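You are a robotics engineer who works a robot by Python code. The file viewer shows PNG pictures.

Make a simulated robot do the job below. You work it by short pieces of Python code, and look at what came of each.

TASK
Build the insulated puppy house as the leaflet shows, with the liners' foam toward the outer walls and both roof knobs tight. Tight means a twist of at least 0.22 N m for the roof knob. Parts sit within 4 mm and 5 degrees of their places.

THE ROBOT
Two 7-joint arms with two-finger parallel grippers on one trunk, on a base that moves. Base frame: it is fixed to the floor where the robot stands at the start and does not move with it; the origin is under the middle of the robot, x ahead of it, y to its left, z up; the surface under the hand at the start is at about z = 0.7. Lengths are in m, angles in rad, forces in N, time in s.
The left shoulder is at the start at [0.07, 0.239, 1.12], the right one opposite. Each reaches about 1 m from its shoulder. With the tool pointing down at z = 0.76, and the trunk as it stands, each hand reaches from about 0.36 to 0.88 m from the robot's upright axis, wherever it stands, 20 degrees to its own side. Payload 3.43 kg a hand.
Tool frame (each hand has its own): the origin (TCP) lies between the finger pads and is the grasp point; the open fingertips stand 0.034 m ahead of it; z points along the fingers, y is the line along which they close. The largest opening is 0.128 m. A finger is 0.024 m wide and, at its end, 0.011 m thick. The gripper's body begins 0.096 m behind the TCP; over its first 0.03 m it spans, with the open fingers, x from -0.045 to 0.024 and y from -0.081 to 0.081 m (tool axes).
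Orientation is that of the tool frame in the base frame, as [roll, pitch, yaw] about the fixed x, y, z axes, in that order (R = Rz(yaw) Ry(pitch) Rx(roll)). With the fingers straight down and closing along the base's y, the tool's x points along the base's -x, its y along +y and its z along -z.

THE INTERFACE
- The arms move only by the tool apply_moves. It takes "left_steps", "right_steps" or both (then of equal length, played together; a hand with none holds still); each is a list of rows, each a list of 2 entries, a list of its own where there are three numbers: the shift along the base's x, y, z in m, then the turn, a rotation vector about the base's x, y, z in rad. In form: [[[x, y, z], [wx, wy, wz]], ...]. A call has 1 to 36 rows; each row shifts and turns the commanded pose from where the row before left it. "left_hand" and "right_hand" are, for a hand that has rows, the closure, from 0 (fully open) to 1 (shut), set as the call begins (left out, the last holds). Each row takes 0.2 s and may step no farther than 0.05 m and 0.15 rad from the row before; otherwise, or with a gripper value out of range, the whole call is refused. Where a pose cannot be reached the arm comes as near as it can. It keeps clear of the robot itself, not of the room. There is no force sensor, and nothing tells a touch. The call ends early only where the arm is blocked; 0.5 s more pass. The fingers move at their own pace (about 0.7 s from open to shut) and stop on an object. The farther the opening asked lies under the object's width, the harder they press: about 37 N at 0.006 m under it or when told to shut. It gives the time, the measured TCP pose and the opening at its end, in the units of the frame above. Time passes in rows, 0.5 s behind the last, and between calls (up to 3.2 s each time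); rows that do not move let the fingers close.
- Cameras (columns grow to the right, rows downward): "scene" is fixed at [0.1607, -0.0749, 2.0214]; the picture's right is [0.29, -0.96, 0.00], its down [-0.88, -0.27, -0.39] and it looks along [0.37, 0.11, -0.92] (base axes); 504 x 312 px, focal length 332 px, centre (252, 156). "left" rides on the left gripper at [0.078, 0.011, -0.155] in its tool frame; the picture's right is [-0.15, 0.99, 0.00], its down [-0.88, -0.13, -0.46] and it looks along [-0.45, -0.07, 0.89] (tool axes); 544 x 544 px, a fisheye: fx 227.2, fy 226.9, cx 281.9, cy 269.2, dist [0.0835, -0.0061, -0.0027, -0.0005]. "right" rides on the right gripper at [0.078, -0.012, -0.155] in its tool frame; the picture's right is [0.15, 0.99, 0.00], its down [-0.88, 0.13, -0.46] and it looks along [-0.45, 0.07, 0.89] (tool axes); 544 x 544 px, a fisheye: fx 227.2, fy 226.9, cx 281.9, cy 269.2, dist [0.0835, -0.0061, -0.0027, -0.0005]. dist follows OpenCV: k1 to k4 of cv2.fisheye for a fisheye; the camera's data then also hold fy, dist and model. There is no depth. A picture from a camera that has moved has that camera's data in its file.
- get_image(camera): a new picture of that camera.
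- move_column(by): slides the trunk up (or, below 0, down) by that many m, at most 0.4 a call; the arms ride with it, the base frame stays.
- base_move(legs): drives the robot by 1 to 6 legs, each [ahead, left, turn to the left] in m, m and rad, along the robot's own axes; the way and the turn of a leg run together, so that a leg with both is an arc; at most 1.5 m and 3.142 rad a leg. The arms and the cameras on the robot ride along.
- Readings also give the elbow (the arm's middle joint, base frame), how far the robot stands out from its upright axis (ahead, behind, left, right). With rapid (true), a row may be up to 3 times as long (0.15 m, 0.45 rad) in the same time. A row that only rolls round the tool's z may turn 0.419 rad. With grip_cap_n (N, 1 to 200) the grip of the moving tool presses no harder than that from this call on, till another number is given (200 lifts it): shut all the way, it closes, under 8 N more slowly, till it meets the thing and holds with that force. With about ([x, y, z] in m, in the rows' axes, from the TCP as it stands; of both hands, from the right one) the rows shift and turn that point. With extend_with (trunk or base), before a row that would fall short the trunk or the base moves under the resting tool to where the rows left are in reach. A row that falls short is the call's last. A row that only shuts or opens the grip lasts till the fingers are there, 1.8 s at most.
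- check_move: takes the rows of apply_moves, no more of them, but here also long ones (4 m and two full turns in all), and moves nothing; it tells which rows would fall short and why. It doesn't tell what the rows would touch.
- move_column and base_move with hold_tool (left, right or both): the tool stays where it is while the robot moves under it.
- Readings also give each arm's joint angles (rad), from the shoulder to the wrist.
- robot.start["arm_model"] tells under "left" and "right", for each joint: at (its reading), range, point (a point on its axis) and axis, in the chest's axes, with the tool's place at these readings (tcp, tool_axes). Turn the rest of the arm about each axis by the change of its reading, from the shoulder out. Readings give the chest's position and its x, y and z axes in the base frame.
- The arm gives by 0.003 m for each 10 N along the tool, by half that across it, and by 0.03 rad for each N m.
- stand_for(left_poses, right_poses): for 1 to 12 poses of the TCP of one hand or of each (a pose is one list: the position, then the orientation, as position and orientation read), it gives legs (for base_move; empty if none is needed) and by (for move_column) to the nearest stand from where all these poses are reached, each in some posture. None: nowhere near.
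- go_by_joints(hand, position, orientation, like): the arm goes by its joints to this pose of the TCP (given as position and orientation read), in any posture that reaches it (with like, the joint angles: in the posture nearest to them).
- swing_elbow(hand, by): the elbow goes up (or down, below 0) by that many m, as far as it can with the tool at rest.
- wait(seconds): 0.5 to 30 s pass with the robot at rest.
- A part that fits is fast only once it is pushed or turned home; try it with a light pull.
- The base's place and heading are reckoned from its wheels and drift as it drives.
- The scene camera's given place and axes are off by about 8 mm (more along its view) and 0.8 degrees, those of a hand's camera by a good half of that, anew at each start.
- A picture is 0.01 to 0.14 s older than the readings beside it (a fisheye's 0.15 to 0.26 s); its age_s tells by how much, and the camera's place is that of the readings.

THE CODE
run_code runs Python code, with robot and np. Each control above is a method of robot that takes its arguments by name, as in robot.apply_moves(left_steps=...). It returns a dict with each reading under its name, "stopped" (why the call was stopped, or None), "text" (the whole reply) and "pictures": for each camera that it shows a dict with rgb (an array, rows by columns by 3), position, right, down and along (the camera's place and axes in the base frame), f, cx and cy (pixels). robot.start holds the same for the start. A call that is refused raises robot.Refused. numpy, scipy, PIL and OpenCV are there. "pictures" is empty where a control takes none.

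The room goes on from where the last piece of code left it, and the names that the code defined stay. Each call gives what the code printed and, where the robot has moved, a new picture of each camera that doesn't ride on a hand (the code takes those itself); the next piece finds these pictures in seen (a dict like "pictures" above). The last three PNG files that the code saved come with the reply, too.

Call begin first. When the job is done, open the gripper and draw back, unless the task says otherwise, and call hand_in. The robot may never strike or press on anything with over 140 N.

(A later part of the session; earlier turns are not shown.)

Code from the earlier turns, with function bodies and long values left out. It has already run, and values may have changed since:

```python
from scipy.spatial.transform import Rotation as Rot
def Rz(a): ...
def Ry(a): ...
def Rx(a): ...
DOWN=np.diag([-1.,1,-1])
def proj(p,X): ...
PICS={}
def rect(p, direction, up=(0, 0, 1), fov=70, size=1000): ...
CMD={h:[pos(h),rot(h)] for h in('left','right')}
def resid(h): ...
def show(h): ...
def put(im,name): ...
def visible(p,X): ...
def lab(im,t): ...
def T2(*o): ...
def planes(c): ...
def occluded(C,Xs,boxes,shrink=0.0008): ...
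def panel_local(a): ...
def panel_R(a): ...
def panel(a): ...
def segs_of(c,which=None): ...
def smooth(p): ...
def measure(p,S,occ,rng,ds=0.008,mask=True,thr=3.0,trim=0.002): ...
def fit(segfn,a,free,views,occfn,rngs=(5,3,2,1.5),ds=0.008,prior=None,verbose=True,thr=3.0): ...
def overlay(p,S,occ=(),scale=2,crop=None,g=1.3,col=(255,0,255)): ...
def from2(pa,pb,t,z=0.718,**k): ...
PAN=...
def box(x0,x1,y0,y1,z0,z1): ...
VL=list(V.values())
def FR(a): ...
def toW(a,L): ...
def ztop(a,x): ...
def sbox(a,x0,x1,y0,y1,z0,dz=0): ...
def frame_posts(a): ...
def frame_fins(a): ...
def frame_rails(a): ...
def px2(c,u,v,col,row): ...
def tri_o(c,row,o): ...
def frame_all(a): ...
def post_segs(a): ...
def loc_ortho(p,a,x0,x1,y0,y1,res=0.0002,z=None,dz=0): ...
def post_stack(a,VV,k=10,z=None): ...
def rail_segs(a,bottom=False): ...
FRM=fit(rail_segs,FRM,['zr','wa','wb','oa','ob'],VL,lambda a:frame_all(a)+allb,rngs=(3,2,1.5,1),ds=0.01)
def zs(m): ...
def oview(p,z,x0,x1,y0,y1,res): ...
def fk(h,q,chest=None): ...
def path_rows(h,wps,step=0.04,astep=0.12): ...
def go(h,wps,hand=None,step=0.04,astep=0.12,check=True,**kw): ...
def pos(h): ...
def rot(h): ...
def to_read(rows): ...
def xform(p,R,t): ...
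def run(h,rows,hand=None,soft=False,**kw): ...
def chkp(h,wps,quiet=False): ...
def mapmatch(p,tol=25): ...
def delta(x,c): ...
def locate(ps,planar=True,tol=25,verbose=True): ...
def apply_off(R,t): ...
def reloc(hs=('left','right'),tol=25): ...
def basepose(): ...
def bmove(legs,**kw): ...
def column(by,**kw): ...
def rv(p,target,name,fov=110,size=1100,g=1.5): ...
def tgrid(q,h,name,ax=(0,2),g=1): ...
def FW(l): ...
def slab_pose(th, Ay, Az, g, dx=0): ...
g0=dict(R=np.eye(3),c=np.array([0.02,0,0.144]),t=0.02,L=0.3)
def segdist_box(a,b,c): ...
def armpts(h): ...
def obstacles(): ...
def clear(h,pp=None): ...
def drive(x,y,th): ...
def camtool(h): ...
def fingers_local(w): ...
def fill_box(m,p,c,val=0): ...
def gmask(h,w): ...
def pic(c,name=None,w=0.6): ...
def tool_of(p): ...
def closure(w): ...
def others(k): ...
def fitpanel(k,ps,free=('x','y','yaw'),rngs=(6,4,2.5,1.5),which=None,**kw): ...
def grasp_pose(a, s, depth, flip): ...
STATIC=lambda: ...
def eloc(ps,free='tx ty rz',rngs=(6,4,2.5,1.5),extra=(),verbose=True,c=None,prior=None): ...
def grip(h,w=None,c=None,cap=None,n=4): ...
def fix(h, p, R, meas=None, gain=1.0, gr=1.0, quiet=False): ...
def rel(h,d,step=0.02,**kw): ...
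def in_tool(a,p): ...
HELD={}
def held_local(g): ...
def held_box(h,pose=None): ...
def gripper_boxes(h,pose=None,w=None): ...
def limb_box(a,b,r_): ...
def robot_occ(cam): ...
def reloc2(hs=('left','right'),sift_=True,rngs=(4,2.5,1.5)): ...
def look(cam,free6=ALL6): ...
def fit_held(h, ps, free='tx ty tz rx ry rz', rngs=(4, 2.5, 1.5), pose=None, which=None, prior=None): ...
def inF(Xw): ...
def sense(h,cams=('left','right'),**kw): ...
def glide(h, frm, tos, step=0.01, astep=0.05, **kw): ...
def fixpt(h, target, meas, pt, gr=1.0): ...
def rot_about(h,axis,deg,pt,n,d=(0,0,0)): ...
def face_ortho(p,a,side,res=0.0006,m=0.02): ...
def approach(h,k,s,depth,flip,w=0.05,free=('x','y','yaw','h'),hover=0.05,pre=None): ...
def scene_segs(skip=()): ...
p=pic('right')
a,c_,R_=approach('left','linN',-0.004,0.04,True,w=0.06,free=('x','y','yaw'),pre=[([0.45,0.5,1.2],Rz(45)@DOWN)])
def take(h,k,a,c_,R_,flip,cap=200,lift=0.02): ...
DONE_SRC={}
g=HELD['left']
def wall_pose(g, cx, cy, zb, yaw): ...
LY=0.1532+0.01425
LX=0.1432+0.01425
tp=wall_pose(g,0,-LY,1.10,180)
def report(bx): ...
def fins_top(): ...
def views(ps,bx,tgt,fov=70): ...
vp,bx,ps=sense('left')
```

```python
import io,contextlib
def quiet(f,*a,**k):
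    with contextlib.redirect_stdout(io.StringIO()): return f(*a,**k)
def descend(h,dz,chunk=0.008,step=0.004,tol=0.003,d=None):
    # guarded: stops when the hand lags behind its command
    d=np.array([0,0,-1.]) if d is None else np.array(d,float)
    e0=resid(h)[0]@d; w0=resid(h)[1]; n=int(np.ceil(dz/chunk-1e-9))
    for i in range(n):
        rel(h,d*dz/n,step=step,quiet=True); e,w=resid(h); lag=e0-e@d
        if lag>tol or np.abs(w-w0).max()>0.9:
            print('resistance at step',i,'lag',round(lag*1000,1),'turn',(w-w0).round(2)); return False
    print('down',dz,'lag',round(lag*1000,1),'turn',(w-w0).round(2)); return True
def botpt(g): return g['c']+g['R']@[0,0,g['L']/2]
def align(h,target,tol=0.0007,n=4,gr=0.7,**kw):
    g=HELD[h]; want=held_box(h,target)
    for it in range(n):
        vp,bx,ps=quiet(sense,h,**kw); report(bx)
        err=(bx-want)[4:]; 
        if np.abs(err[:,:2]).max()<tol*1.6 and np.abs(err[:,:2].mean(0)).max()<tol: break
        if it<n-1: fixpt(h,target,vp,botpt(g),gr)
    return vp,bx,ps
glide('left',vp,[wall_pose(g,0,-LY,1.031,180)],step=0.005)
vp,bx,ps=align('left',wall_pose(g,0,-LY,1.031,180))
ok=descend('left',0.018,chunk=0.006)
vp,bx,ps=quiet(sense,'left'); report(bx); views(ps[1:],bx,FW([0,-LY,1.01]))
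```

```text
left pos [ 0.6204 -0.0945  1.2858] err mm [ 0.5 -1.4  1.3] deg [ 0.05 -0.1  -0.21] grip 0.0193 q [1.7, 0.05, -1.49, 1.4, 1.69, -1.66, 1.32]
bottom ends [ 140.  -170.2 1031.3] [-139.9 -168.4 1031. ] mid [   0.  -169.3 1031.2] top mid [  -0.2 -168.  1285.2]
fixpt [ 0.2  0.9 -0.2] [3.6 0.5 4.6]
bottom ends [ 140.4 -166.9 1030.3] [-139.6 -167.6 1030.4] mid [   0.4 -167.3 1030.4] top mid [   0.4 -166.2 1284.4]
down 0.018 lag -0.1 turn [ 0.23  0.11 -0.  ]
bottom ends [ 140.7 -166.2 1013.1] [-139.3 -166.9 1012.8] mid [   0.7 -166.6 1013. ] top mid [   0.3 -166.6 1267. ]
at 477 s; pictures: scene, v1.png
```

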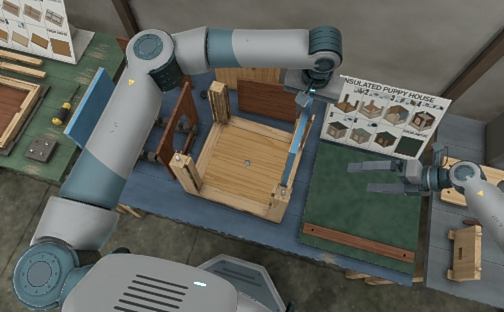

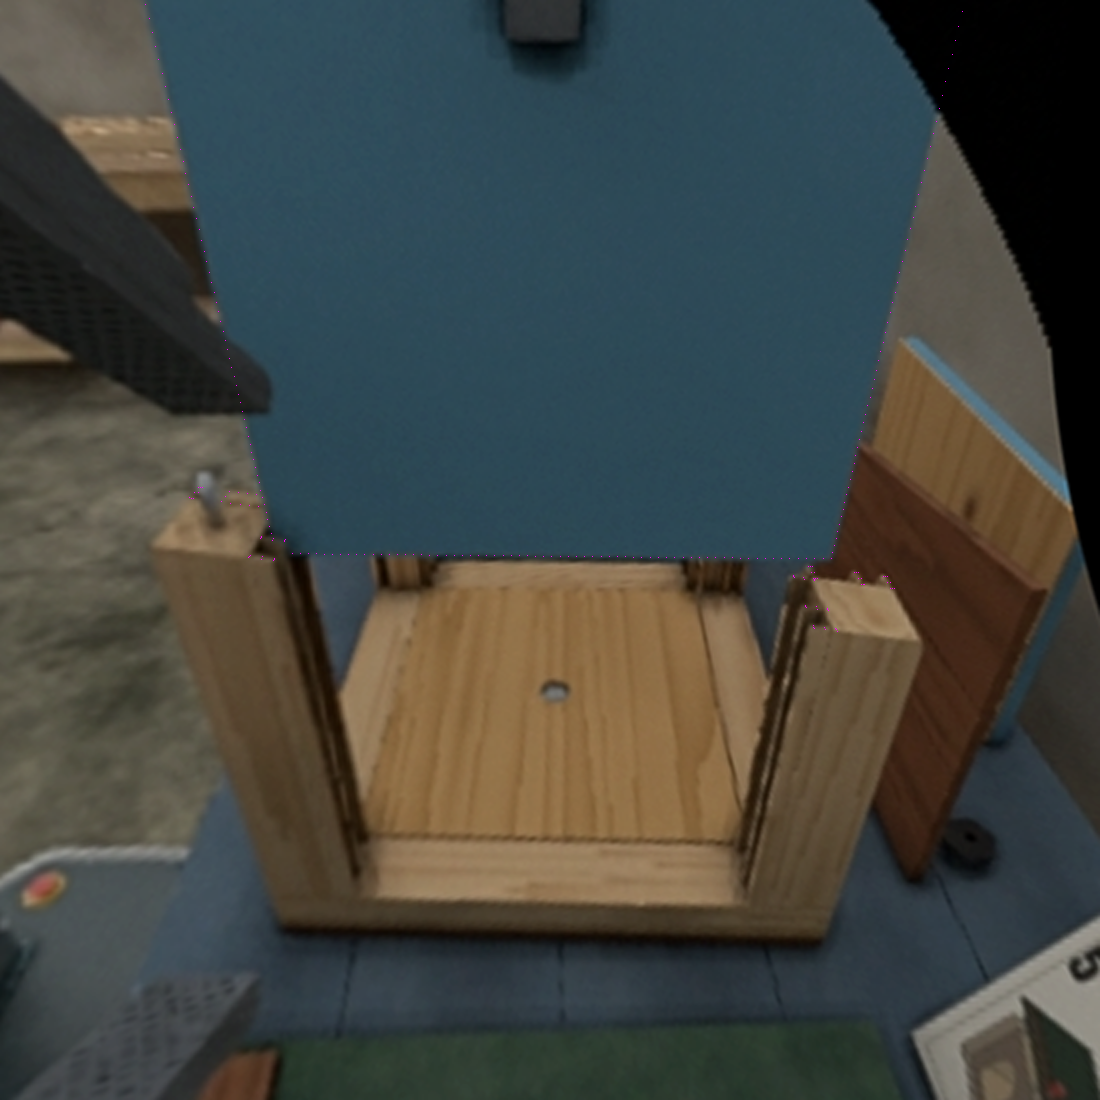

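```python
glide('left',vp,[wall_pose(g,0,-LY,0.992,180)],step=0.005)
vp,bx,ps=align('left',wall_pose(g,0,-LY,0.992,180),tol=0.0008,n=3)
ok=descend('left',0.021,chunk=0.007)
vp,bx,ps=quiet(sense,'left'); report(bx); views(ps[1:],bx,FW([0,-LY,1.0]))
if ok:
    ok=descend('left',0.10,chunk=0.025,step=0.008)
    vp,bx,ps=quiet(sense,'left'); report(bx); show('left'); clear('left')
```

```text
left pos [ 0.6192 -0.0932  1.2456] err mm [-0.5 -0.3  0.2] deg [ 0.15 -0.22 -0.06] grip 0.0193 q [1.65, 0.05, -1.52, 1.42, 1.64, -1.63, 1.33]
bottom ends [ 140.2 -167.2  992.2] [-139.8 -167.4  992. ] mid [   0.2 -167.3  992.1] top mid [   0.  -167.9 1246.1]
down 0.021 lag -0.2 turn [ 0.06 -0.    0.06]
bottom ends [ 139.9 -166.9  971.1] [-140.1 -166.7  971.4] mid [  -0.1 -166.8  971.2] top mid [   0.2 -166.7 1225.2]
down 0.1 lag 2.0 turn [-0.06 -0.11  0.  ]
bottom ends [ 140.2 -165.8  872.3] [-139.8 -166.6  872.3] mid [   0.2 -166.2  872.3] top mid [   0.2 -166.8 1126.3]
left pos [ 0.6193 -0.0935  1.1262] err mm [-0.4 -0.6  1.8] deg [ 0.15 -0.22  0.  ] grip 0.0193 q [1.48, 0.05, -1.62, 1.41, 1.48, -1.5, 1.33]
left elbow [0.52  0.229 1.389] wrist [ 0.619 -0.093  1.362] ['upper 0.269 post1', 'fore 0.279 post1']
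at 490 s; pictures: scene, v1.png
```

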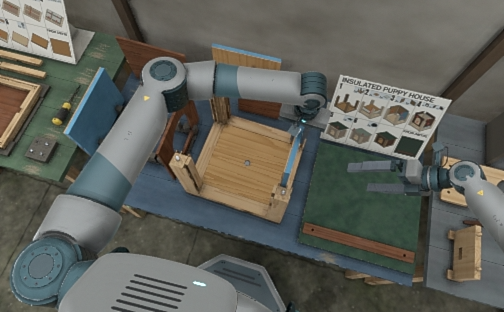

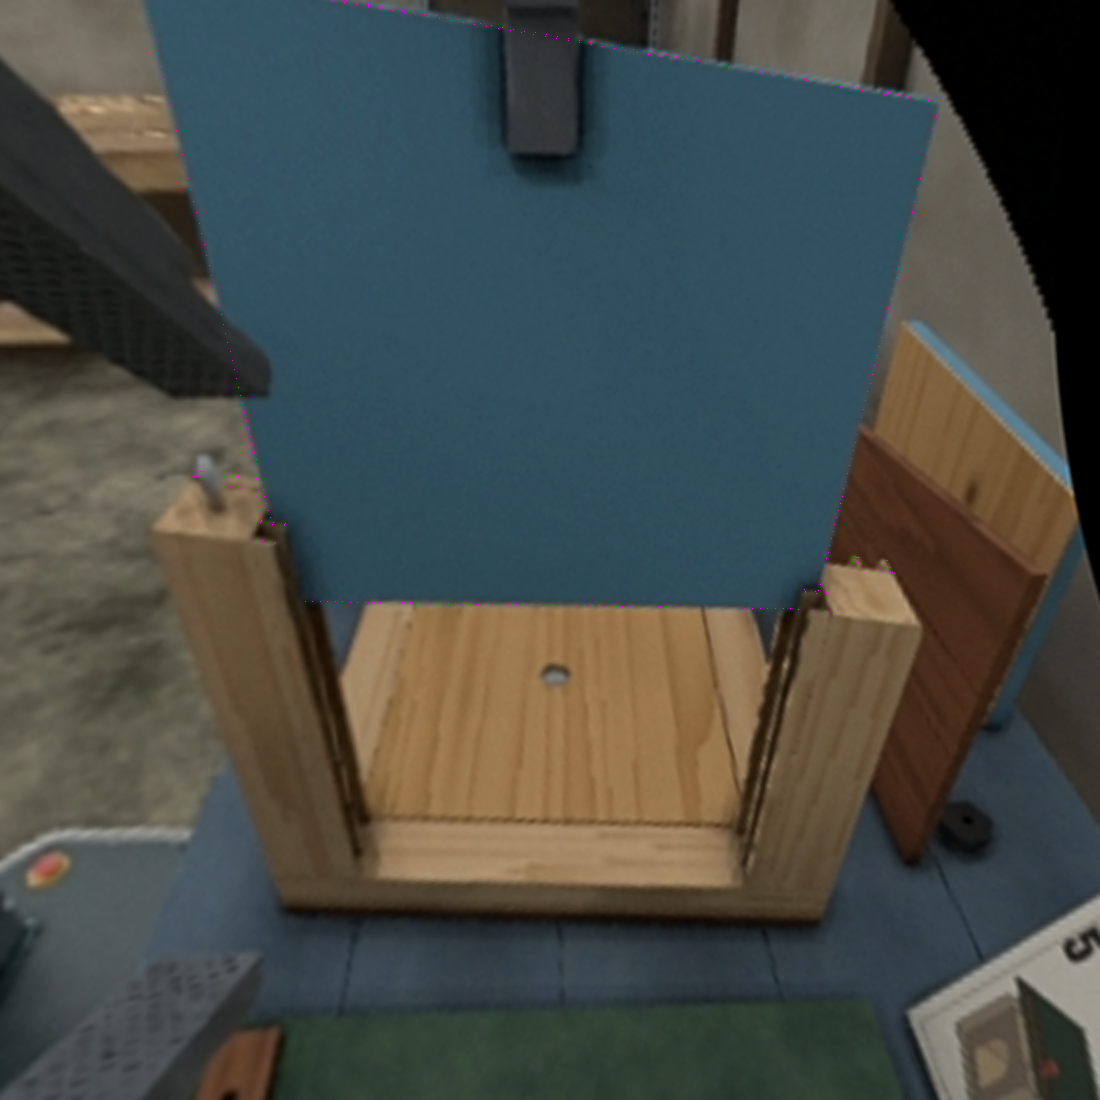

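```python
rel('left',[0,-0.0008,0],quiet=True)
ok=descend('left',0.112,chunk=0.028,step=0.008)
vp,bx,ps=quiet(sense,'left'); e1,e2=report(bx)
zb=(e1[2]+e2[2])/2
if ok and zb<0.765:
    descend('left',zb-0.7485,chunk=0.006,step=0.003)
    vp,bx,ps=quiet(sense,'left'); report(bx)
    grip('left',w=0.026,n=3); grip('left',w=0.045,n=2)
    def placed(h,cx,cy,yaw):
        g=HELD.pop(h); c=FW([cx,cy,0.7478]); PAN[g['name']]=dict(x=c[0],y=c[1],z=c[2],yaw=FRM['yaw']+yaw,w=g['w'],t=g['t'],h=g['L'],dh=g['dh'],lean=0,tip=0)
    placed('left',0,-LY,180)
    rel('left',[0,0,0.09])
    ps=[quiet(look,c) for c in('left','right')]
    a=fitpanel('linN',ps,('x','y','z','yaw','lean'),(3,2,1.5)); print(inF([a['x'],a['y'],a['z']])); PAN['linN']=a
    views(ps,panel(a),FW([0,-LY,0.95]),fov=80)
```

```text
down 0.112 lag 1.3 turn [-0.01 -0.23  0.06]
bottom ends [ 140.9 -166.9  761.7] [-139.1 -167.2  761.6] mid [   0.9 -167.1  761.7] top mid [   0.8 -168.1 1015.7]
down 0.01315807075221831 lag -0.7 turn [0. 0. 0.]
bottom ends [ 142.9 -166.9  748.8] [-137.1 -167.1  748.6] mid [   2.9 -167.   748.7] top mid [   2.6 -168.  1002.7]
grip 0.0264
grip 0.0455
left pos [ 0.6196 -0.0947  1.0905] err mm [-0.  -1.   1.3] deg [ 0.26 -0.28 -0.06] grip 0.0455 q [1.42, 0.04, -1.63, 1.39, 1.43, -1.48, 1.32]
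n 538 med 0.19 x=0.6175(0.0002) y=-0.0940(0.0002) z=0.7484(0.0001) yaw=177.3556(0.0342) lean=-0.2932(0.0435)
[-0.0017 -0.1664  0.7484]
at 505 s; pictures: scene, v1.png, v2.png
```

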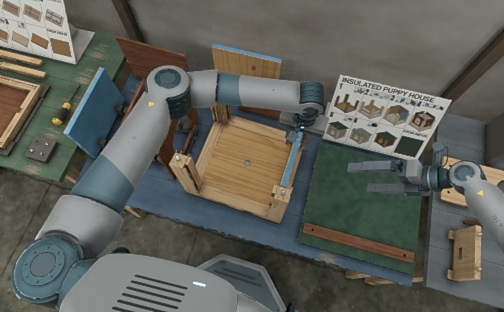

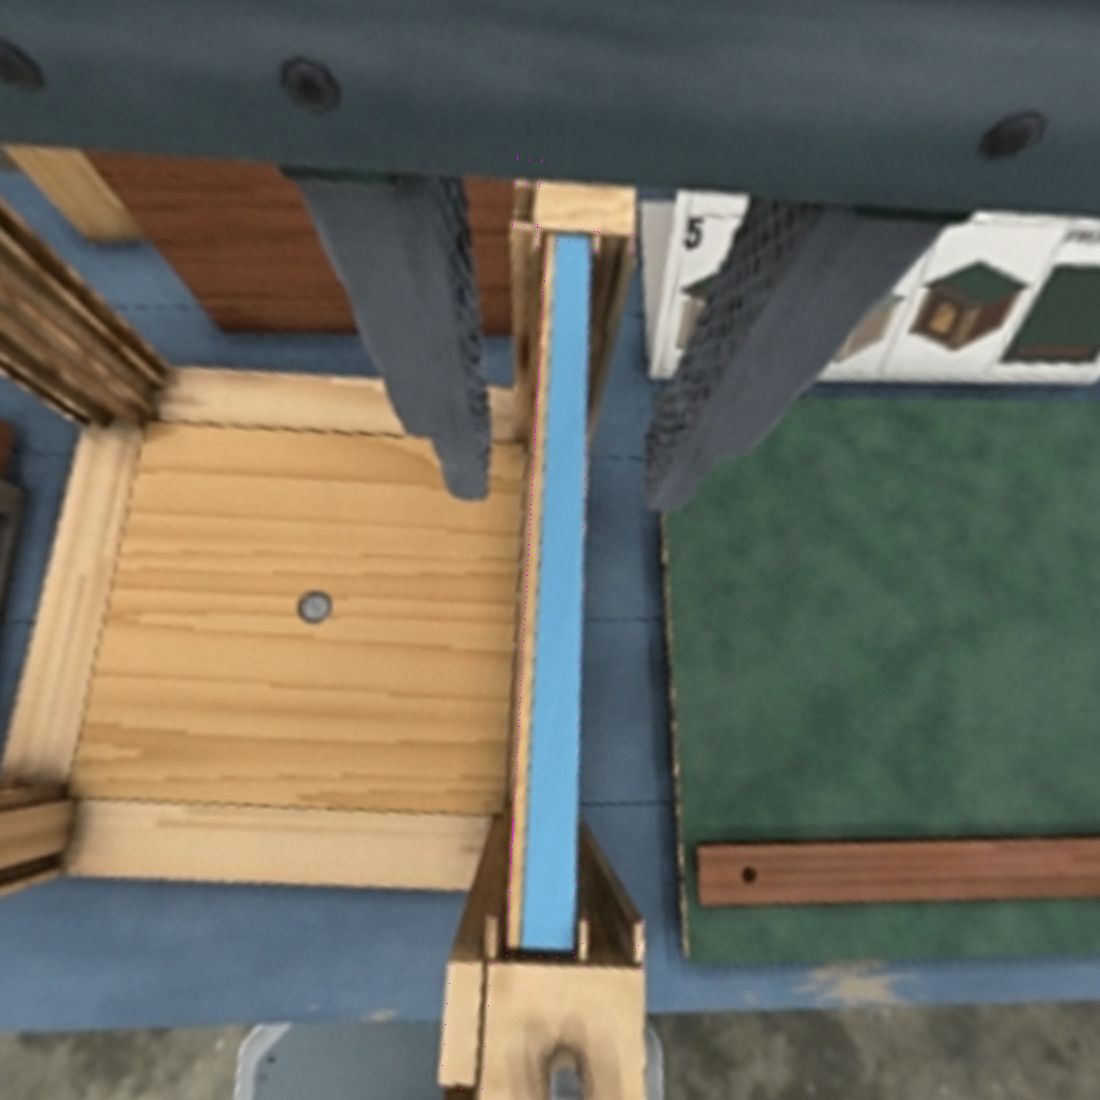

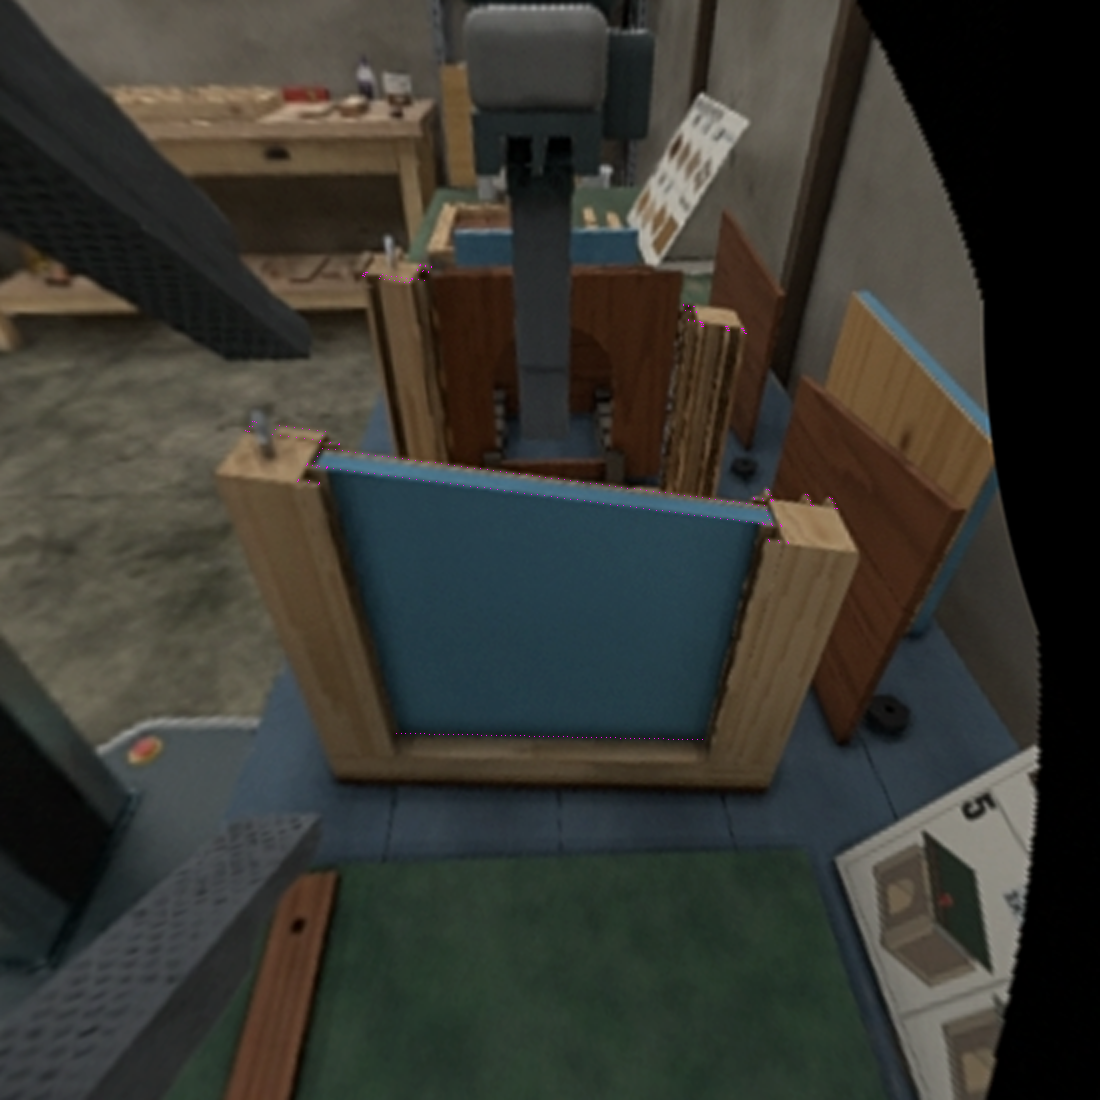

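```python
PAN['linN'].update(lean=0)
go('left',[([0.6,0.0,1.22],None),([0.55,0.5,1.22],DOWN)])
go('right',[([0.54,-0.36,1.22],Rx(25)@Rz(-180)@DOWN),([0.52,-0.33,1.25],Rz(-100)@DOWN),([0.5,-0.3,1.25],Rz(-20)@DOWN)])
drive(0.15,0.05,0)
ps=reloc2()
PAN['linL']=fitpanel('linL',VL,('x','y','yaw','h'),(2,1.5))
a,c_,R_=approach('left','linL',0.0,0.04,True,w=0.06,free=('x','y','yaw'))
```

```text
left pos [0.5493 0.4973 1.2213] err mm [-0.7 -2.7  1.3] deg [ 0.15 -0.23 -0.47] grip 0.0455 q [1.55, 1.29, -1.47, 1.83, 1.58, -1.64, 0.55]
right pos [ 0.5003 -0.2991  1.2507] err mm [0.3 0.9 0.7] deg [-0.27  0.04  0.45] grip 0.1278 q [1.74, 1.04, -1.62, 2.18, -1.45, 1.61, -1.67]
base [ 0.1476  0.0483 -0.0045] stands out [0.582, 0.299, 0.715, 0.663]
locate: n 468 inl 395 med 0.34 delta mm/mrad [-2.2 -2.2  0.   0.   0.  -1.2]
n 1371 med 0.29 tx=-0.2443(0.1217) ty=0.2680(0.0974) rz=-0.4586(0.4314)
n 805 med 0.21 tx=0.2862(0.4549) ty=1.1103(0.2089) tz=1.1516(0.2341) rx=-2.8214(0.6036) ry=0.9031(1.2691) rz=-0.8214(0.4347)
n 564 med 0.17 tx=1.9227(0.8469) ty=-2.3382(0.3166) tz=2.3960(0.6138) rx=2.7481(0.9593) ry=4.1245(1.6504) rz=2.6870(0.8211)
n 2104 med 0.19 x=0.6277(0.0001) y=0.7138(0.0001) yaw=0.6473(0.0304) h=0.2302(0.0001)
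left pos [0.6297 0.7142 1.0297] err mm [ 1.9  0.5 -0.1] deg [-0.15 -0.   -0.12] grip 0.0607 q [1.21, 1.41, -1.61, 1.46, 1.56, -1.17, 0.07]
left elbow [0.317 0.702 1.397] wrist [0.628 0.715 1.266] ['upper 0.340 post1', 'fore 0.270 linL']
n 461 med 0.26 tx=1.9421(0.2837) ty=1.0933(0.0930) rz=-1.8446(0.6254)
n 268 med 0.34 x=0.6269(0.0003) y=0.7141(0.0001) yaw=0.7244(0.0417)
in tool [ 2.4  1.9 83.9]
left pos [0.6256 0.7147 0.9906] err mm [ 2.1  0.4 -1.3] deg [-0.13  0.11  0.27] grip 0.0607 q [1.16, 1.38, -1.63, 1.43, 1.55, -1.1, 0.08]
n 128 med 0.17 x=0.6267(0.0003) y=0.7129(0.0001) yaw=0.7068(0.0502)
in tool [-0.9  0.7 46.3] [[-1.0, -0.0077, 0.002], [-0.0077, 1.0, 0.0049], [-0.002, 0.0048, -1.0]]
left pos [0.6251 0.715  0.9377] err mm [ 0.8 -0.3 -1.9] deg [0.09 0.22 0.24] grip 0.0607 q [1.07, 1.32, -1.64, 1.34, 1.57, -1.0, 0.04]
n 214 med 0.33 x=0.6276(0.0002) y=0.7135(0.0001) yaw=0.7011(0.0467)
in tool [-0.7 -0.7 -7.7] [[-1.0, 0.0007, 0.0011], [0.0007, 1.0, -0.0064], [-0.0011, -0.0064, -1.0]]
at 526 s; pictures: scene, v1.png
```

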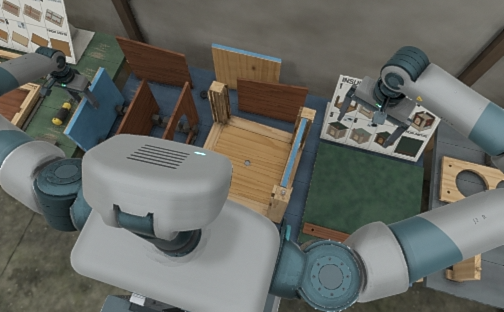

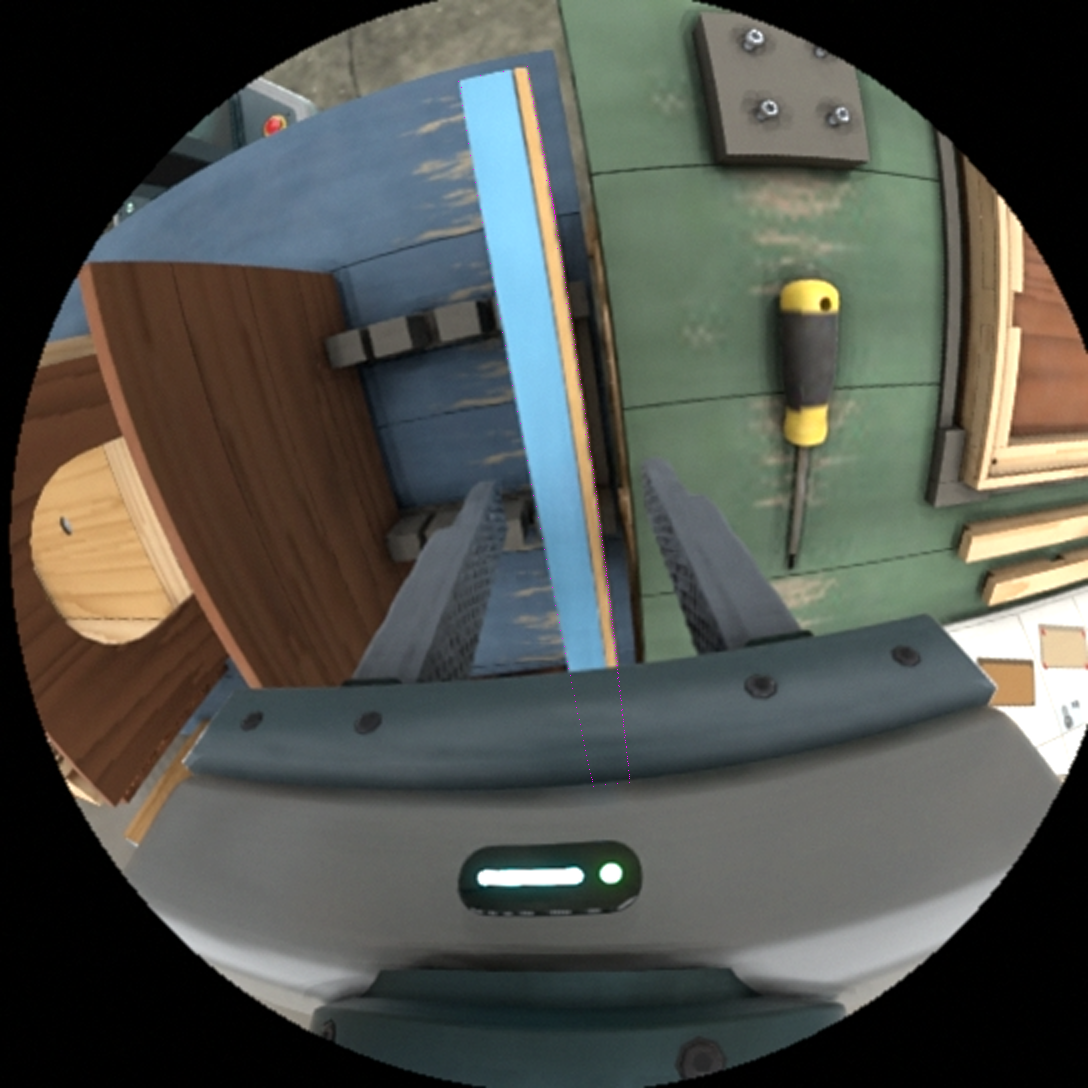

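```python
take('left','linL',a,c_,R_,True); g=HELD['left']
go('left',[(CMD['left'][0]+[0,0,0.05],None)],step=0.01)
tp=wall_pose(g,LX,0,1.09,270)
go('left',[([0.627,0.714,1.32],None),([0.74,0.42,1.32],Rz(45)@DOWN),tp],step=0.025,astep=0.07); clear('left')
go('left',[wall_pose(g,LX,0,1.01,270)],step=0.01)
Ro=Rz(15)@Ry(-42)@DOWN
go('right',[([0.62,-0.15,1.22],Rz(0)@Ry(-20)@DOWN),([0.65,0.0,1.15],Ro)]); clear('right')
vp,bx,ps=sense('left'); report(bx); views(ps,bx,FW([LX,0,1.0]),fov=80)
```

```text
grip 0.0273
grip 0.0196
left pos [0.6248 0.7156 0.9587] err mm [ 0.5  1.  -0.9] deg [-0.32 -0.12  0.41] grip 0.0196 q [1.09, 1.35, -1.62, 1.37, 1.57, -1.03, 0.04]
{'R': array([[ 1.    , -0.    , -0.0011],
       [ 0.    ,  1.    , -0.    ],
       [ 0.0011,  0.    ,  1.    ]]), 'c': array([-0.0008,  0.    ,  0.1074]), 't': 0.019960087053686813, 'L': 0.23016395613382856, 'w': 0.3, 'dh': 0, 'name': 'linL'}
left pos [0.6259 0.7156 1.0094] err mm [ 1.6  1.  -0.2] deg [-0.32 -0.12  0.41] grip 0.0196 q [1.14, 1.4, -1.57, 1.45, 1.56, -1.14, 0.06]
left pos [0.7847 0.0645 1.3117] err mm [ 0.8  0.1 -0.8] deg [-0.12 -0.14  0.25] grip 0.0196 q [1.73, 0.28, -1.47, 1.47, 1.7, -1.72, 2.75]
left elbow [0.639 0.365 1.492] wrist [0.783 0.065 1.548] ['upper 0.318 post1', 'fore 0.419 post1']
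left pos [0.7842 0.0639 1.233 ] err mm [ 0.3 -0.5  0.5] deg [-0.   -0.15  0.25] grip 0.0196 q [1.6, 0.29, -1.52, 1.53, 1.59, -1.63, 2.77]
right pos [0.6506 0.0002 1.1496] err mm [ 0.6  0.2 -0.4] deg [-0.1   0.1  -0.27] grip 0.1278 q [1.46, 0.44, -1.83, 2.45, -2.59, 1.62, -1.35]
right elbow [ 0.619 -0.353  1.371] wrist [ 0.498 -0.041  1.325] ['upper 0.300 post0', 'fore 0.216 post0']
n 424 med 0.22 tx=4.4985(0.5271) ty=-5.9898(0.5572) tz=-1.0298(0.5061) rx=6.5152(1.7385) ry=7.3296(1.4115) rz=4.7388(0.6780)
n 496 med 0.22 tx=-0.9564(0.5820) ty=-1.9607(0.2101) tz=1.5921(0.4112) rx=0.3728(0.9432) ry=-0.4807(1.2401) rz=2.9827(0.7418)
n 253 med 0.13 tx=-0.5072(0.2713) ty=-0.0564(0.1461) tz=3.1511(0.1830) rx=-15.5556(0.7763) ry=3.3494(1.6939) rz=-2.3815(1.3635)
bottom ends [ 153.3  150.5 1006.1] [ 155.3 -149.5 1007.1] mid [ 154.3    0.5 1006.6] top mid [ 157.7    1.3 1236.8]
at 550 s; pictures: scene, v1.png, v2.png
```

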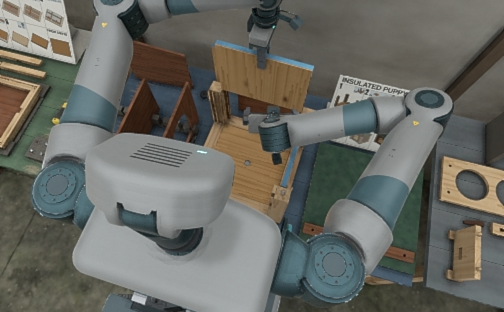

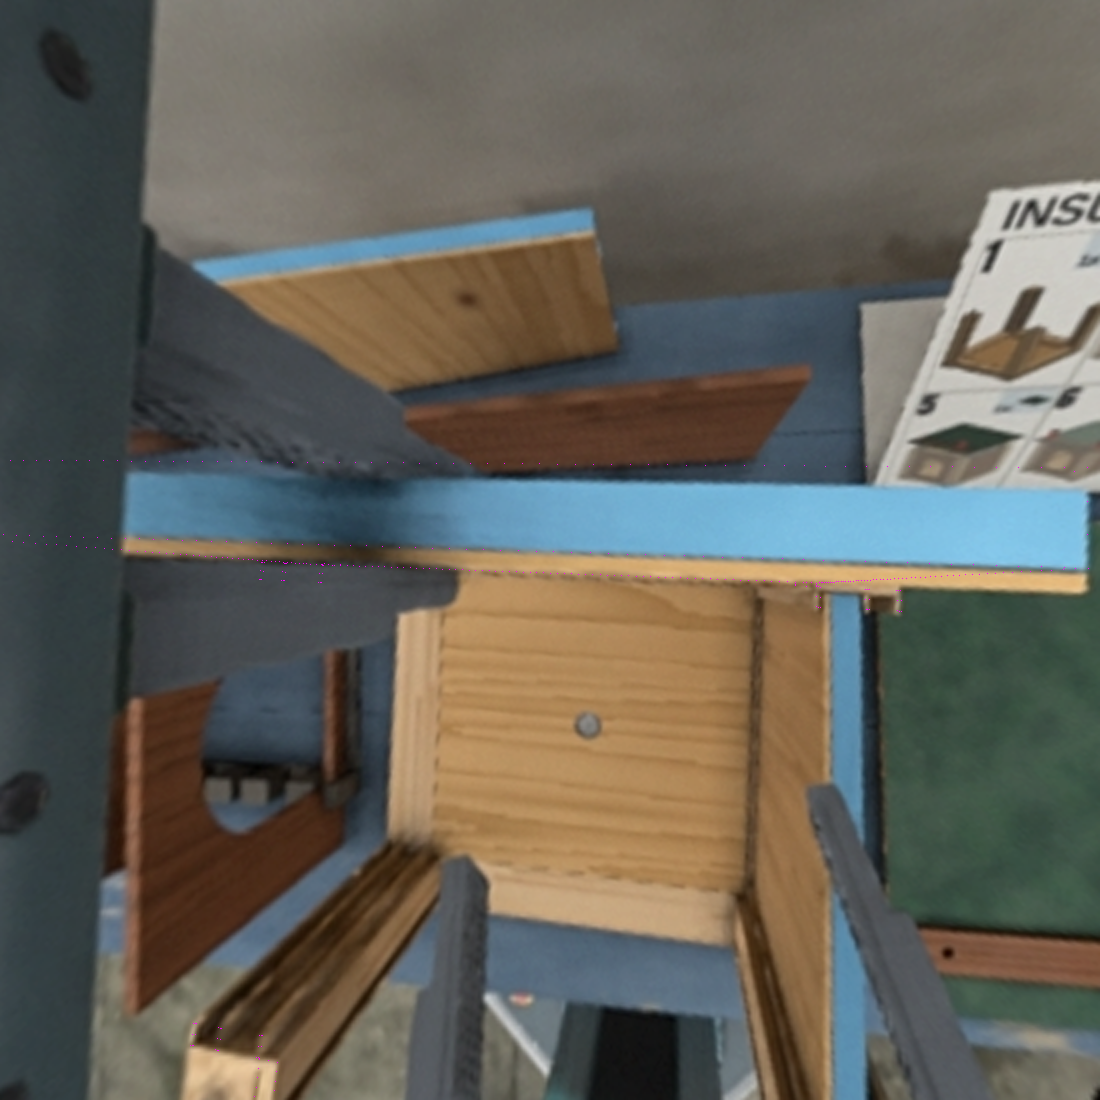

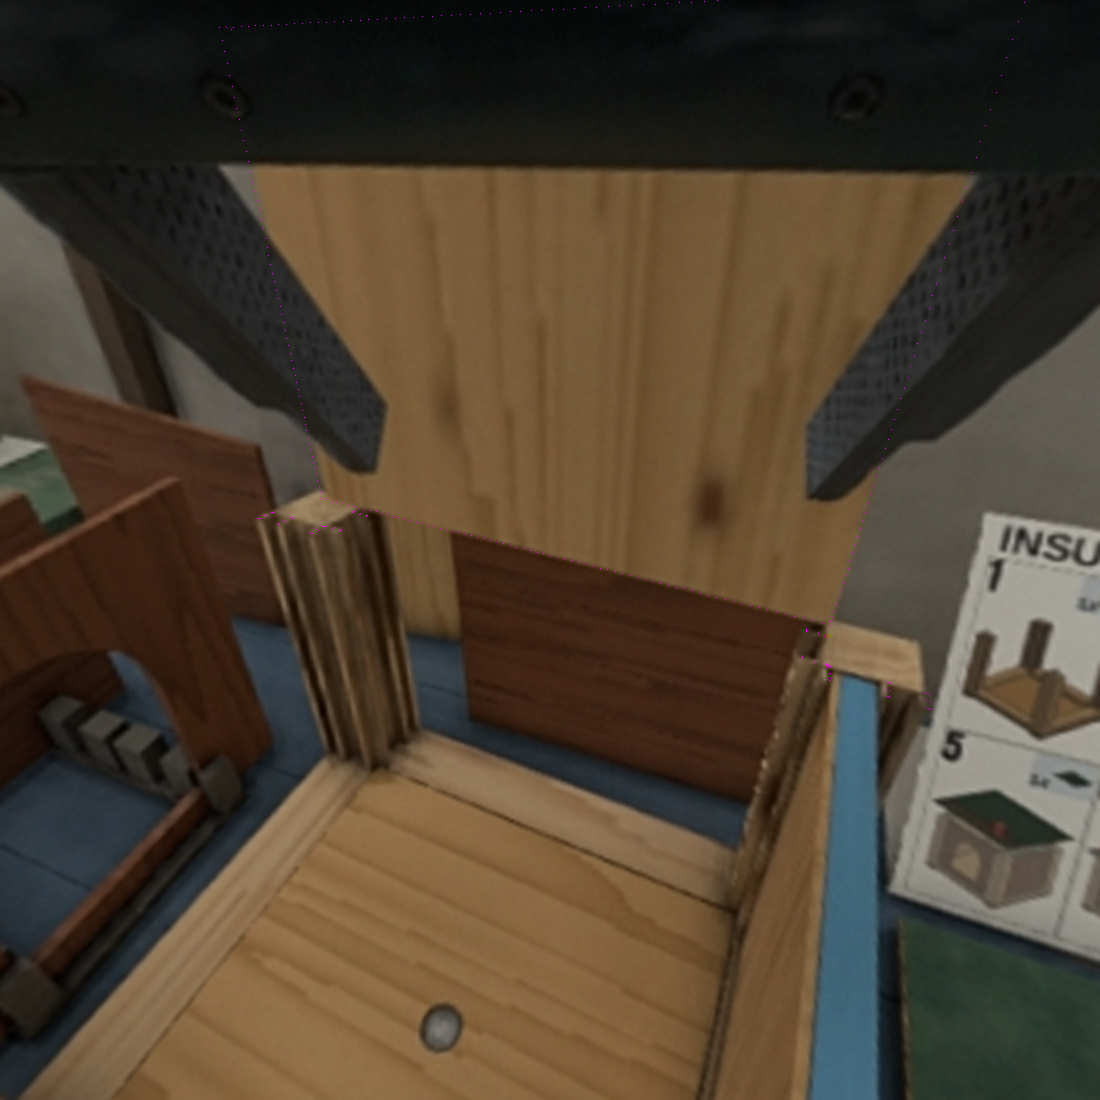

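```python
def gn(resfn,x,psig,rng,iters=4):
    for it in range(iters):
        r,sg=resfn(x); J=np.stack([(resfn(x+np.eye(len(x))[k]*0.01)[0]-r)/0.01 for k in range(len(x))],1)
        w=1/(1+(r/max(0.35,rng/4))**2)/sg**2
        H=J.T@(J*w[:,None])+np.diag(1/psig**2); x=x-np.linalg.solve(H,J.T@(w*r)+x/psig**2)
    return x,np.linalg.inv(H),r
def msig(m):
    n=np.bincount(m['idx'])[m['idx']]; return 0.25*np.sqrt(np.maximum(n,5)/5)*np.sqrt(25/np.minimum(m['g'],25))
def mres(p,S,m): return ((proj(p,S[m['idx'],0]+(S[m['idx'],1]-S[m['idx'],0])*m['t'][:,None])-m['uv'])*m['n']).sum(1)
def static_occ(): return STATIC()+frame_posts(FRM)+frame_rails(FRM)+frame_fins(FRM)+list(OCC_EXTRA.values())
OCC_EXTRA={}
def held_segs(g,bx): return segs_of(bx)
def joint(ps,h=None,gsig=(2,0.6,2,3,6,4),rngs=(3,2,1.5),csig=(1.3,1.3,1.3,1.6,1.6,1.6),verbose=True):
    S=scene_segs(); occ=static_occ(); nc=len(ps); own=[i for i,p in enumerate(ps) if p['hand']==h]
    def cams(x): return [xform(p,*delta(x[6*i:6*i+6]/1000,p['tcp'])) for i,p in enumerate(ps)]
    def hpose(x,qs):
        tp,tR=tool_of(qs[own[0]]); d=x[-6:]/1000; return tp+tR@d[:3],tR@Rot.from_rotvec(d[3:]).as_matrix()
    x=np.zeros(6*nc+(6 if h else 0)); psig=np.array(list(csig)*nc+(list(gsig) if h else []),float)
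    for rng in rngs:
        qs=cams(x); ms=[]
        if h: bx=held_box(h,hpose(x,qs))
        for q in qs:
            ro=robot_occ(q['hand'])[len(HELD):]+([bx] if h else [held_box(k) for k in HELD])
            m1=measure(q,S,occ+ro,rng,0.006); m2=measure(q,held_segs(HELD[h],bx),occ+ro,rng,0.004) if h else None
            ms.append((m1,m2))
        def resfn(x):
            qs=cams(x); r=[];sg=[]
            if h: Sh=held_segs(HELD[h],held_box(h,hpose(x,qs)))
            for q,(m1,m2) in zip(qs,ms):
                if m1 and len(m1['idx']): r.append(mres(q,S,m1)); sg.append(msig(m1))
                if m2 and len(m2['idx']): r.append(mres(q,Sh,m2)); sg.append(msig(m2))
            return np.concatenate(r),np.concatenate(sg)
        x,Cv,r=gn(resfn,x,psig,rng)
    qs=cams(x)
    if verbose: print('joint n',len(r),'med',np.median(np.abs(r)).round(2),' | '.join(str(v.round(1)) for v in x.reshape(-1,6)))
    if not h: return qs
    vp=hpose(x,qs); JOINT['dg']=x[-6:]/1000
    return vp,held_box(h,vp),qs
JOINT={}
def absorb(h):
    g=HELD[h]; d=JOINT['dg']; R=Rot.from_rotvec(d[3:]).as_matrix(); g['c']=d[:3]+R@g['c']; g['R']=R@g['R']
def sense(h,cams=('left','right'),**kw):
    ps=[pic(c,w=0.6 if i==0 else 0) for i,c in enumerate(cams)]
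    vp,bx,qs=joint(ps,h,**kw)
    for c,q in zip(cams,qs): PICS[c]=q
    return vp,bx,qs
def look(cam):
    q=joint([pic(cam)])[0]; PICS[cam]=q; return q
def scene_segs(skip=()):
    S=[segs_of(panel(b),[4,5,6,7,8,9,10,11]) for k,b in PAN.items() if k not in skip and not b.get('in')]
    S+=[post_segs(FRM),rail_segs(FRM)[1::2]]
    return np.concatenate(S)
c_=FW([0.001,-LY,0.7478]); PAN['linN'].update(x=c_[0],y=c_[1],z=c_[2]); PAN['linN']['in']=True
vp,bx,ps=sense('left'); report(bx)
for i,p in enumerate(ps): put(overlay(p,np.concatenate([segs_of(bx),scene_segs()]),[bx]+static_occ(),g=1.2),'v%d'%(i+1))
```

```text
joint n 1308 med 0.21 [-1.7  2.7 -1.   0.4 -1.1 -2.9] | [-0.2 -0.8 -0.4 -0.1 -0.3 -2.6] | [ 1.6  0.1  3.2 -6.4  4.3 -2.4]
bottom ends [ 155.3  147.9 1005.4] [ 156.7 -152.  1007.1] mid [ 156.    -2.  1006.3] top mid [ 156.5   -0.8 1236.4]
at 551 s; pictures: scene, v1.png, v2.png
```

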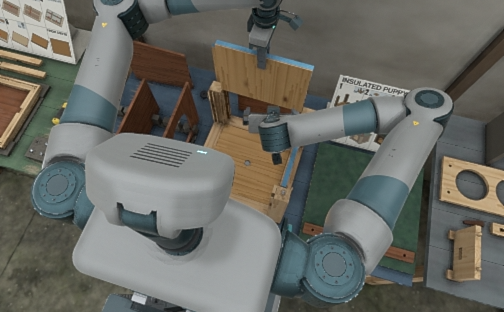

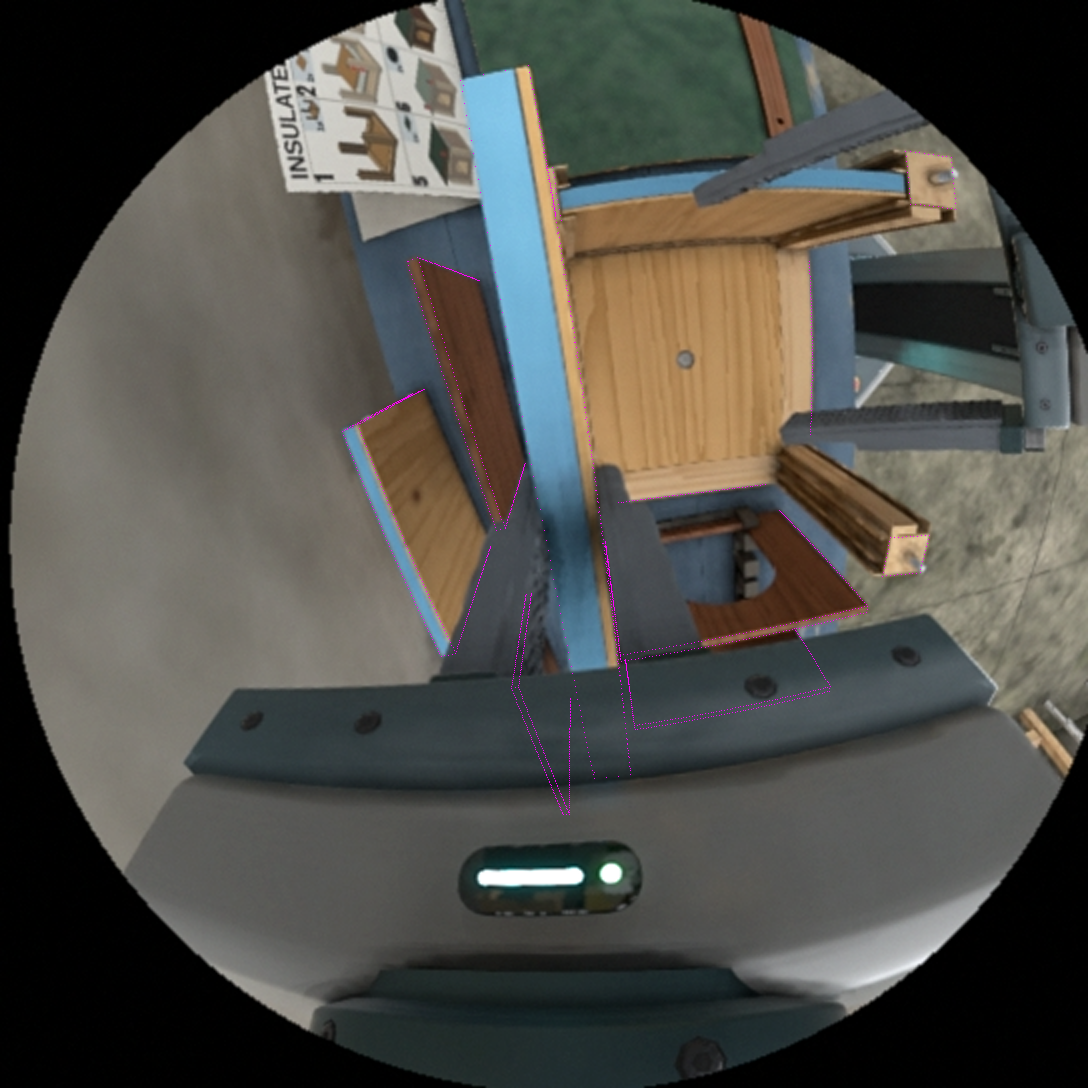

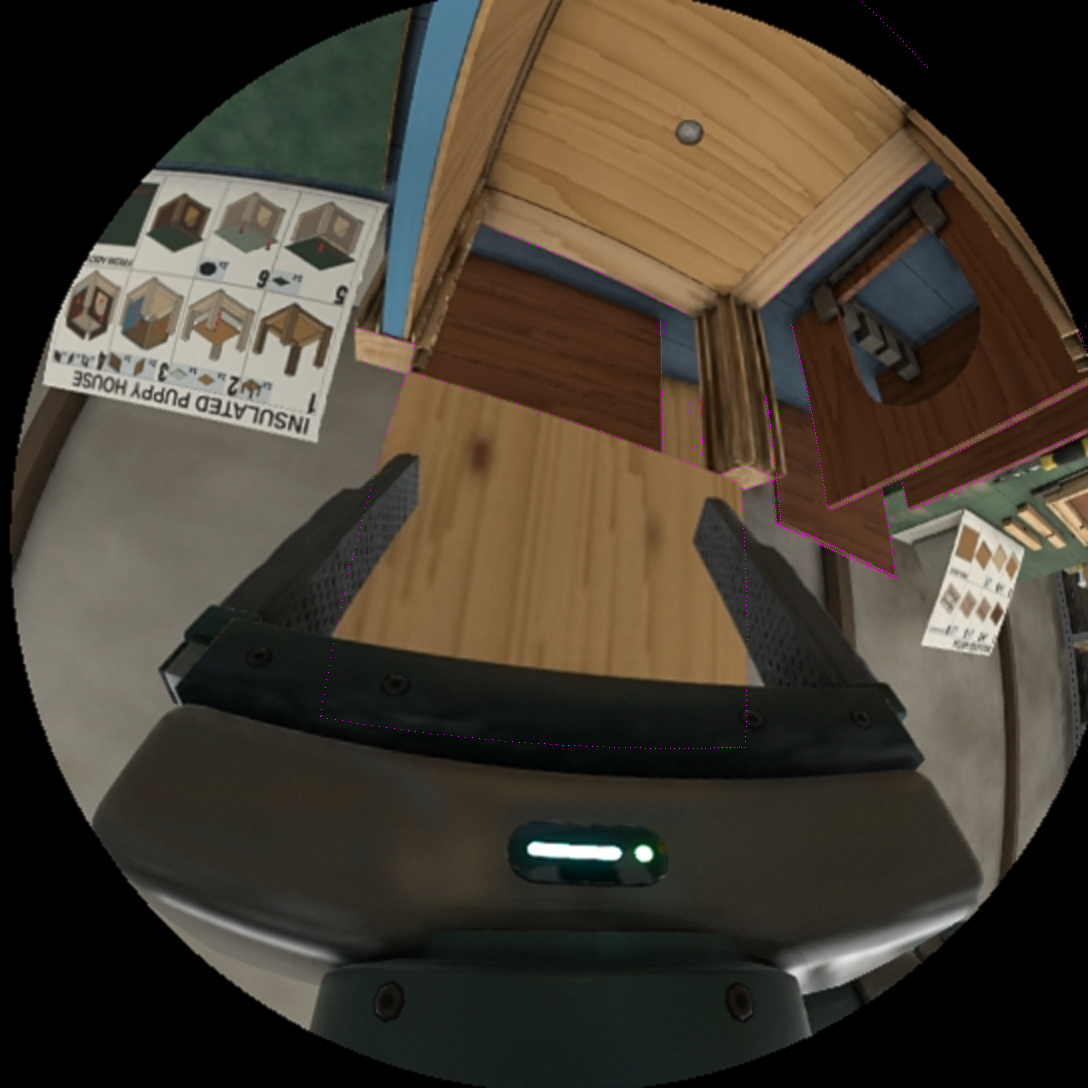

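```python
def joint(ps,h=None,gsig=(2,0.6,2,3,6,4),rngs=(3,2,1.5),csig=(1.3,1.3,1.3,1.6,1.6,1.6),verbose=True,usemap=True):
    S=scene_segs(); occ=static_occ(); nc=len(ps); own=[i for i,p in enumerate(ps) if p['hand']==h]
    def cams(x): return [xform(p,*delta(x[6*i:6*i+6]/1000,p['tcp'])) for i,p in enumerate(ps)]
    def hpose(x,qs):
        tp,tR=tool_of(qs[own[0]]); d=x[-6:]/1000; return tp+tR@d[:3],tR@Rot.from_rotvec(d[3:]).as_matrix()
    x=np.zeros(6*nc+(6 if h else 0)); psig=np.array(list(csig)*nc+(list(gsig) if h else []),float)
    mm=[mapmatch(p,5) if usemap else (np.zeros((0,2)),np.zeros((0,3))) for p in ps]
    for rng in rngs:
        qs=cams(x); ms=[]
        if h: bx=held_box(h,hpose(x,qs))
        for q in qs:
            ro=robot_occ(q['hand'])[len(HELD):]+([bx] if h else [held_box(k) for k in HELD])
            m1=measure(q,S,occ+ro,rng,0.006); m2=measure(q,held_segs(HELD[h],bx),occ+ro,rng,0.004) if h else None
            ms.append((m1,m2))
        def resfn(x):
            qs=cams(x); r=[];sg=[]
            if h: Sh=held_segs(HELD[h],held_box(h,hpose(x,qs)))
            for q,(m1,m2),(uv,X_) in zip(qs,ms,mm):
                if m1 and len(m1['idx']): r.append(mres(q,S,m1)); sg.append(msig(m1))
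                if m2 and len(m2['idx']): r.append(mres(q,Sh,m2)); sg.append(msig(m2))
                if len(uv): r.append((proj(q,X_)-uv).ravel()); sg.append(np.full(2*len(uv),0.6))
            return np.concatenate(r),np.concatenate(sg)
        x,Cv,r=gn(resfn,x,psig,rng)
    qs=cams(x)
    if verbose: print('joint n',len(r),[len(m[0]) for m in mm],'med',np.median(np.abs(r)).round(2),' | '.join(str(v.round(1)) for v in x.reshape(-1,6)))
    if not h: return qs
    vp=hpose(x,qs); JOINT['dg']=x[-6:]/1000
    return vp,held_box(h,vp),qs
def align(h,target,tol=0.0007,n=4,gr=0.7,**kw):
    g=HELD[h]; want=held_box(h,target)
    for it in range(n):
        vp,bx,ps=sense(h,**kw); report(bx)
        err=(bx-want)[4:]; 
        if np.abs(err[:,:2]).max()<tol*1.6 and np.abs(err[:,:2].mean(0)).max()<tol: break
        if it<n-1: fixpt(h,target,vp,botpt(g),gr)
    return vp,bx,ps
go('right',[([0.60,0.02,1.17],Rz(10)@Ry(-35)@DOWN)])
vp,bx,ps=sense('left'); report(bx)
tp=wall_pose(g,LX,0,0.991,270)
glide('left',vp,[tp],step=0.005)
vp,bx,ps=align('left',tp)
views(ps[1:],bx,FW([LX,0,0.99]),fov=70)
```

```text
right pos [0.6009 0.0201 1.1691] err mm [ 0.9  0.1 -0.9] deg [-0.16 -0.04 -0.08] grip 0.1278 q [1.49, 0.3, -1.74, 2.49, -2.33, 1.78, -1.16]
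joint n 2223 [159, 265] med 0.22 [-1.1  2.  -1.3  1.7  0.8 -4.1] | [ 0.1 -0.7 -1.   0.6 -2.4 -3.8] | [ 1.5  0.2  2.8 -6.4  2.7 -3. ]
bottom ends [ 155.4  148.3 1005.9] [ 156.6 -151.6 1006.8] mid [ 156.    -1.7 1006.3] top mid [ 156.9   -1.  1236.5]
left pos [0.7857 0.065  1.2165] err mm [ 1.2 -0.3 -0.6] deg [-0.16  0.09  0.48] grip 0.0196 q [1.59, 0.29, -1.52, 1.53, 1.58, -1.62, 2.77]
joint n 2156 [157, 247] med 0.23 [-1.5  2.5 -0.3  1.4 -1.2 -5. ] | [ 0.3 -0.4 -1.2  0.2 -2.5 -3.9] | [ 1.6  0.2  3.  -6.1  3.8 -3.5]
bottom ends [155.8 147.7 990.1] [ 157.  -152.3  991.5] mid [156.4  -2.3 990.8] top mid [ 157.4   -1.2 1221. ]
fixpt [0.5 1.6 0.2] [ 3.2 -3.  -2.9]
joint n 2140 [162, 232] med 0.22 [-0.6  2.2 -0.5  2.1 -0.6 -2.4] | [ 0.3 -0.4 -1.1  0.3 -2.5 -3.9] | [ 1.4 -0.   2.9 -6.2  4.6 -1.7]
bottom ends [159.3 149.  991. ] [ 157.3 -151.   991.8] mid [158.3  -1.  991.4] top mid [ 157.6   -0.3 1221.6]
fixpt [-0.4  0.6 -0.4] [2.  1.9 4.8]
joint n 2155 [138, 262] med 0.23 [-0.2  1.6 -0.8 -0.8 -0.8 -4.4] | [ 0.2 -0.2 -1.1  0.2 -2.5 -3.9] | [ 1.4  0.1  2.9 -7.4  4.4 -3. ]
bottom ends [157.5 151.9 992.1] [ 155.9 -148.1  990.3] mid [156.7   1.9 991.2] top mid [ 157.2    0.5 1221.4]
fixpt [ 0.3 -0.9 -0.2] [-4.4 -1.3  3.8]
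joint n 2176 [159, 247] med 0.23 [-0.7  2.3  0.4  1.6 -1.2 -2.9] | [ 0.2 -0.4 -1.1  0.4 -2.5 -3.8] | [ 1.5  0.1  2.9 -6.3  3.  -2.6]
bottom ends [157.5 148.8 989.9] [ 158.  -151.2  990.3] mid [157.7  -1.2 990.1] top mid [ 157.8   -0.9 1220.3]
at 559 s; pictures: scene, v1.png
```

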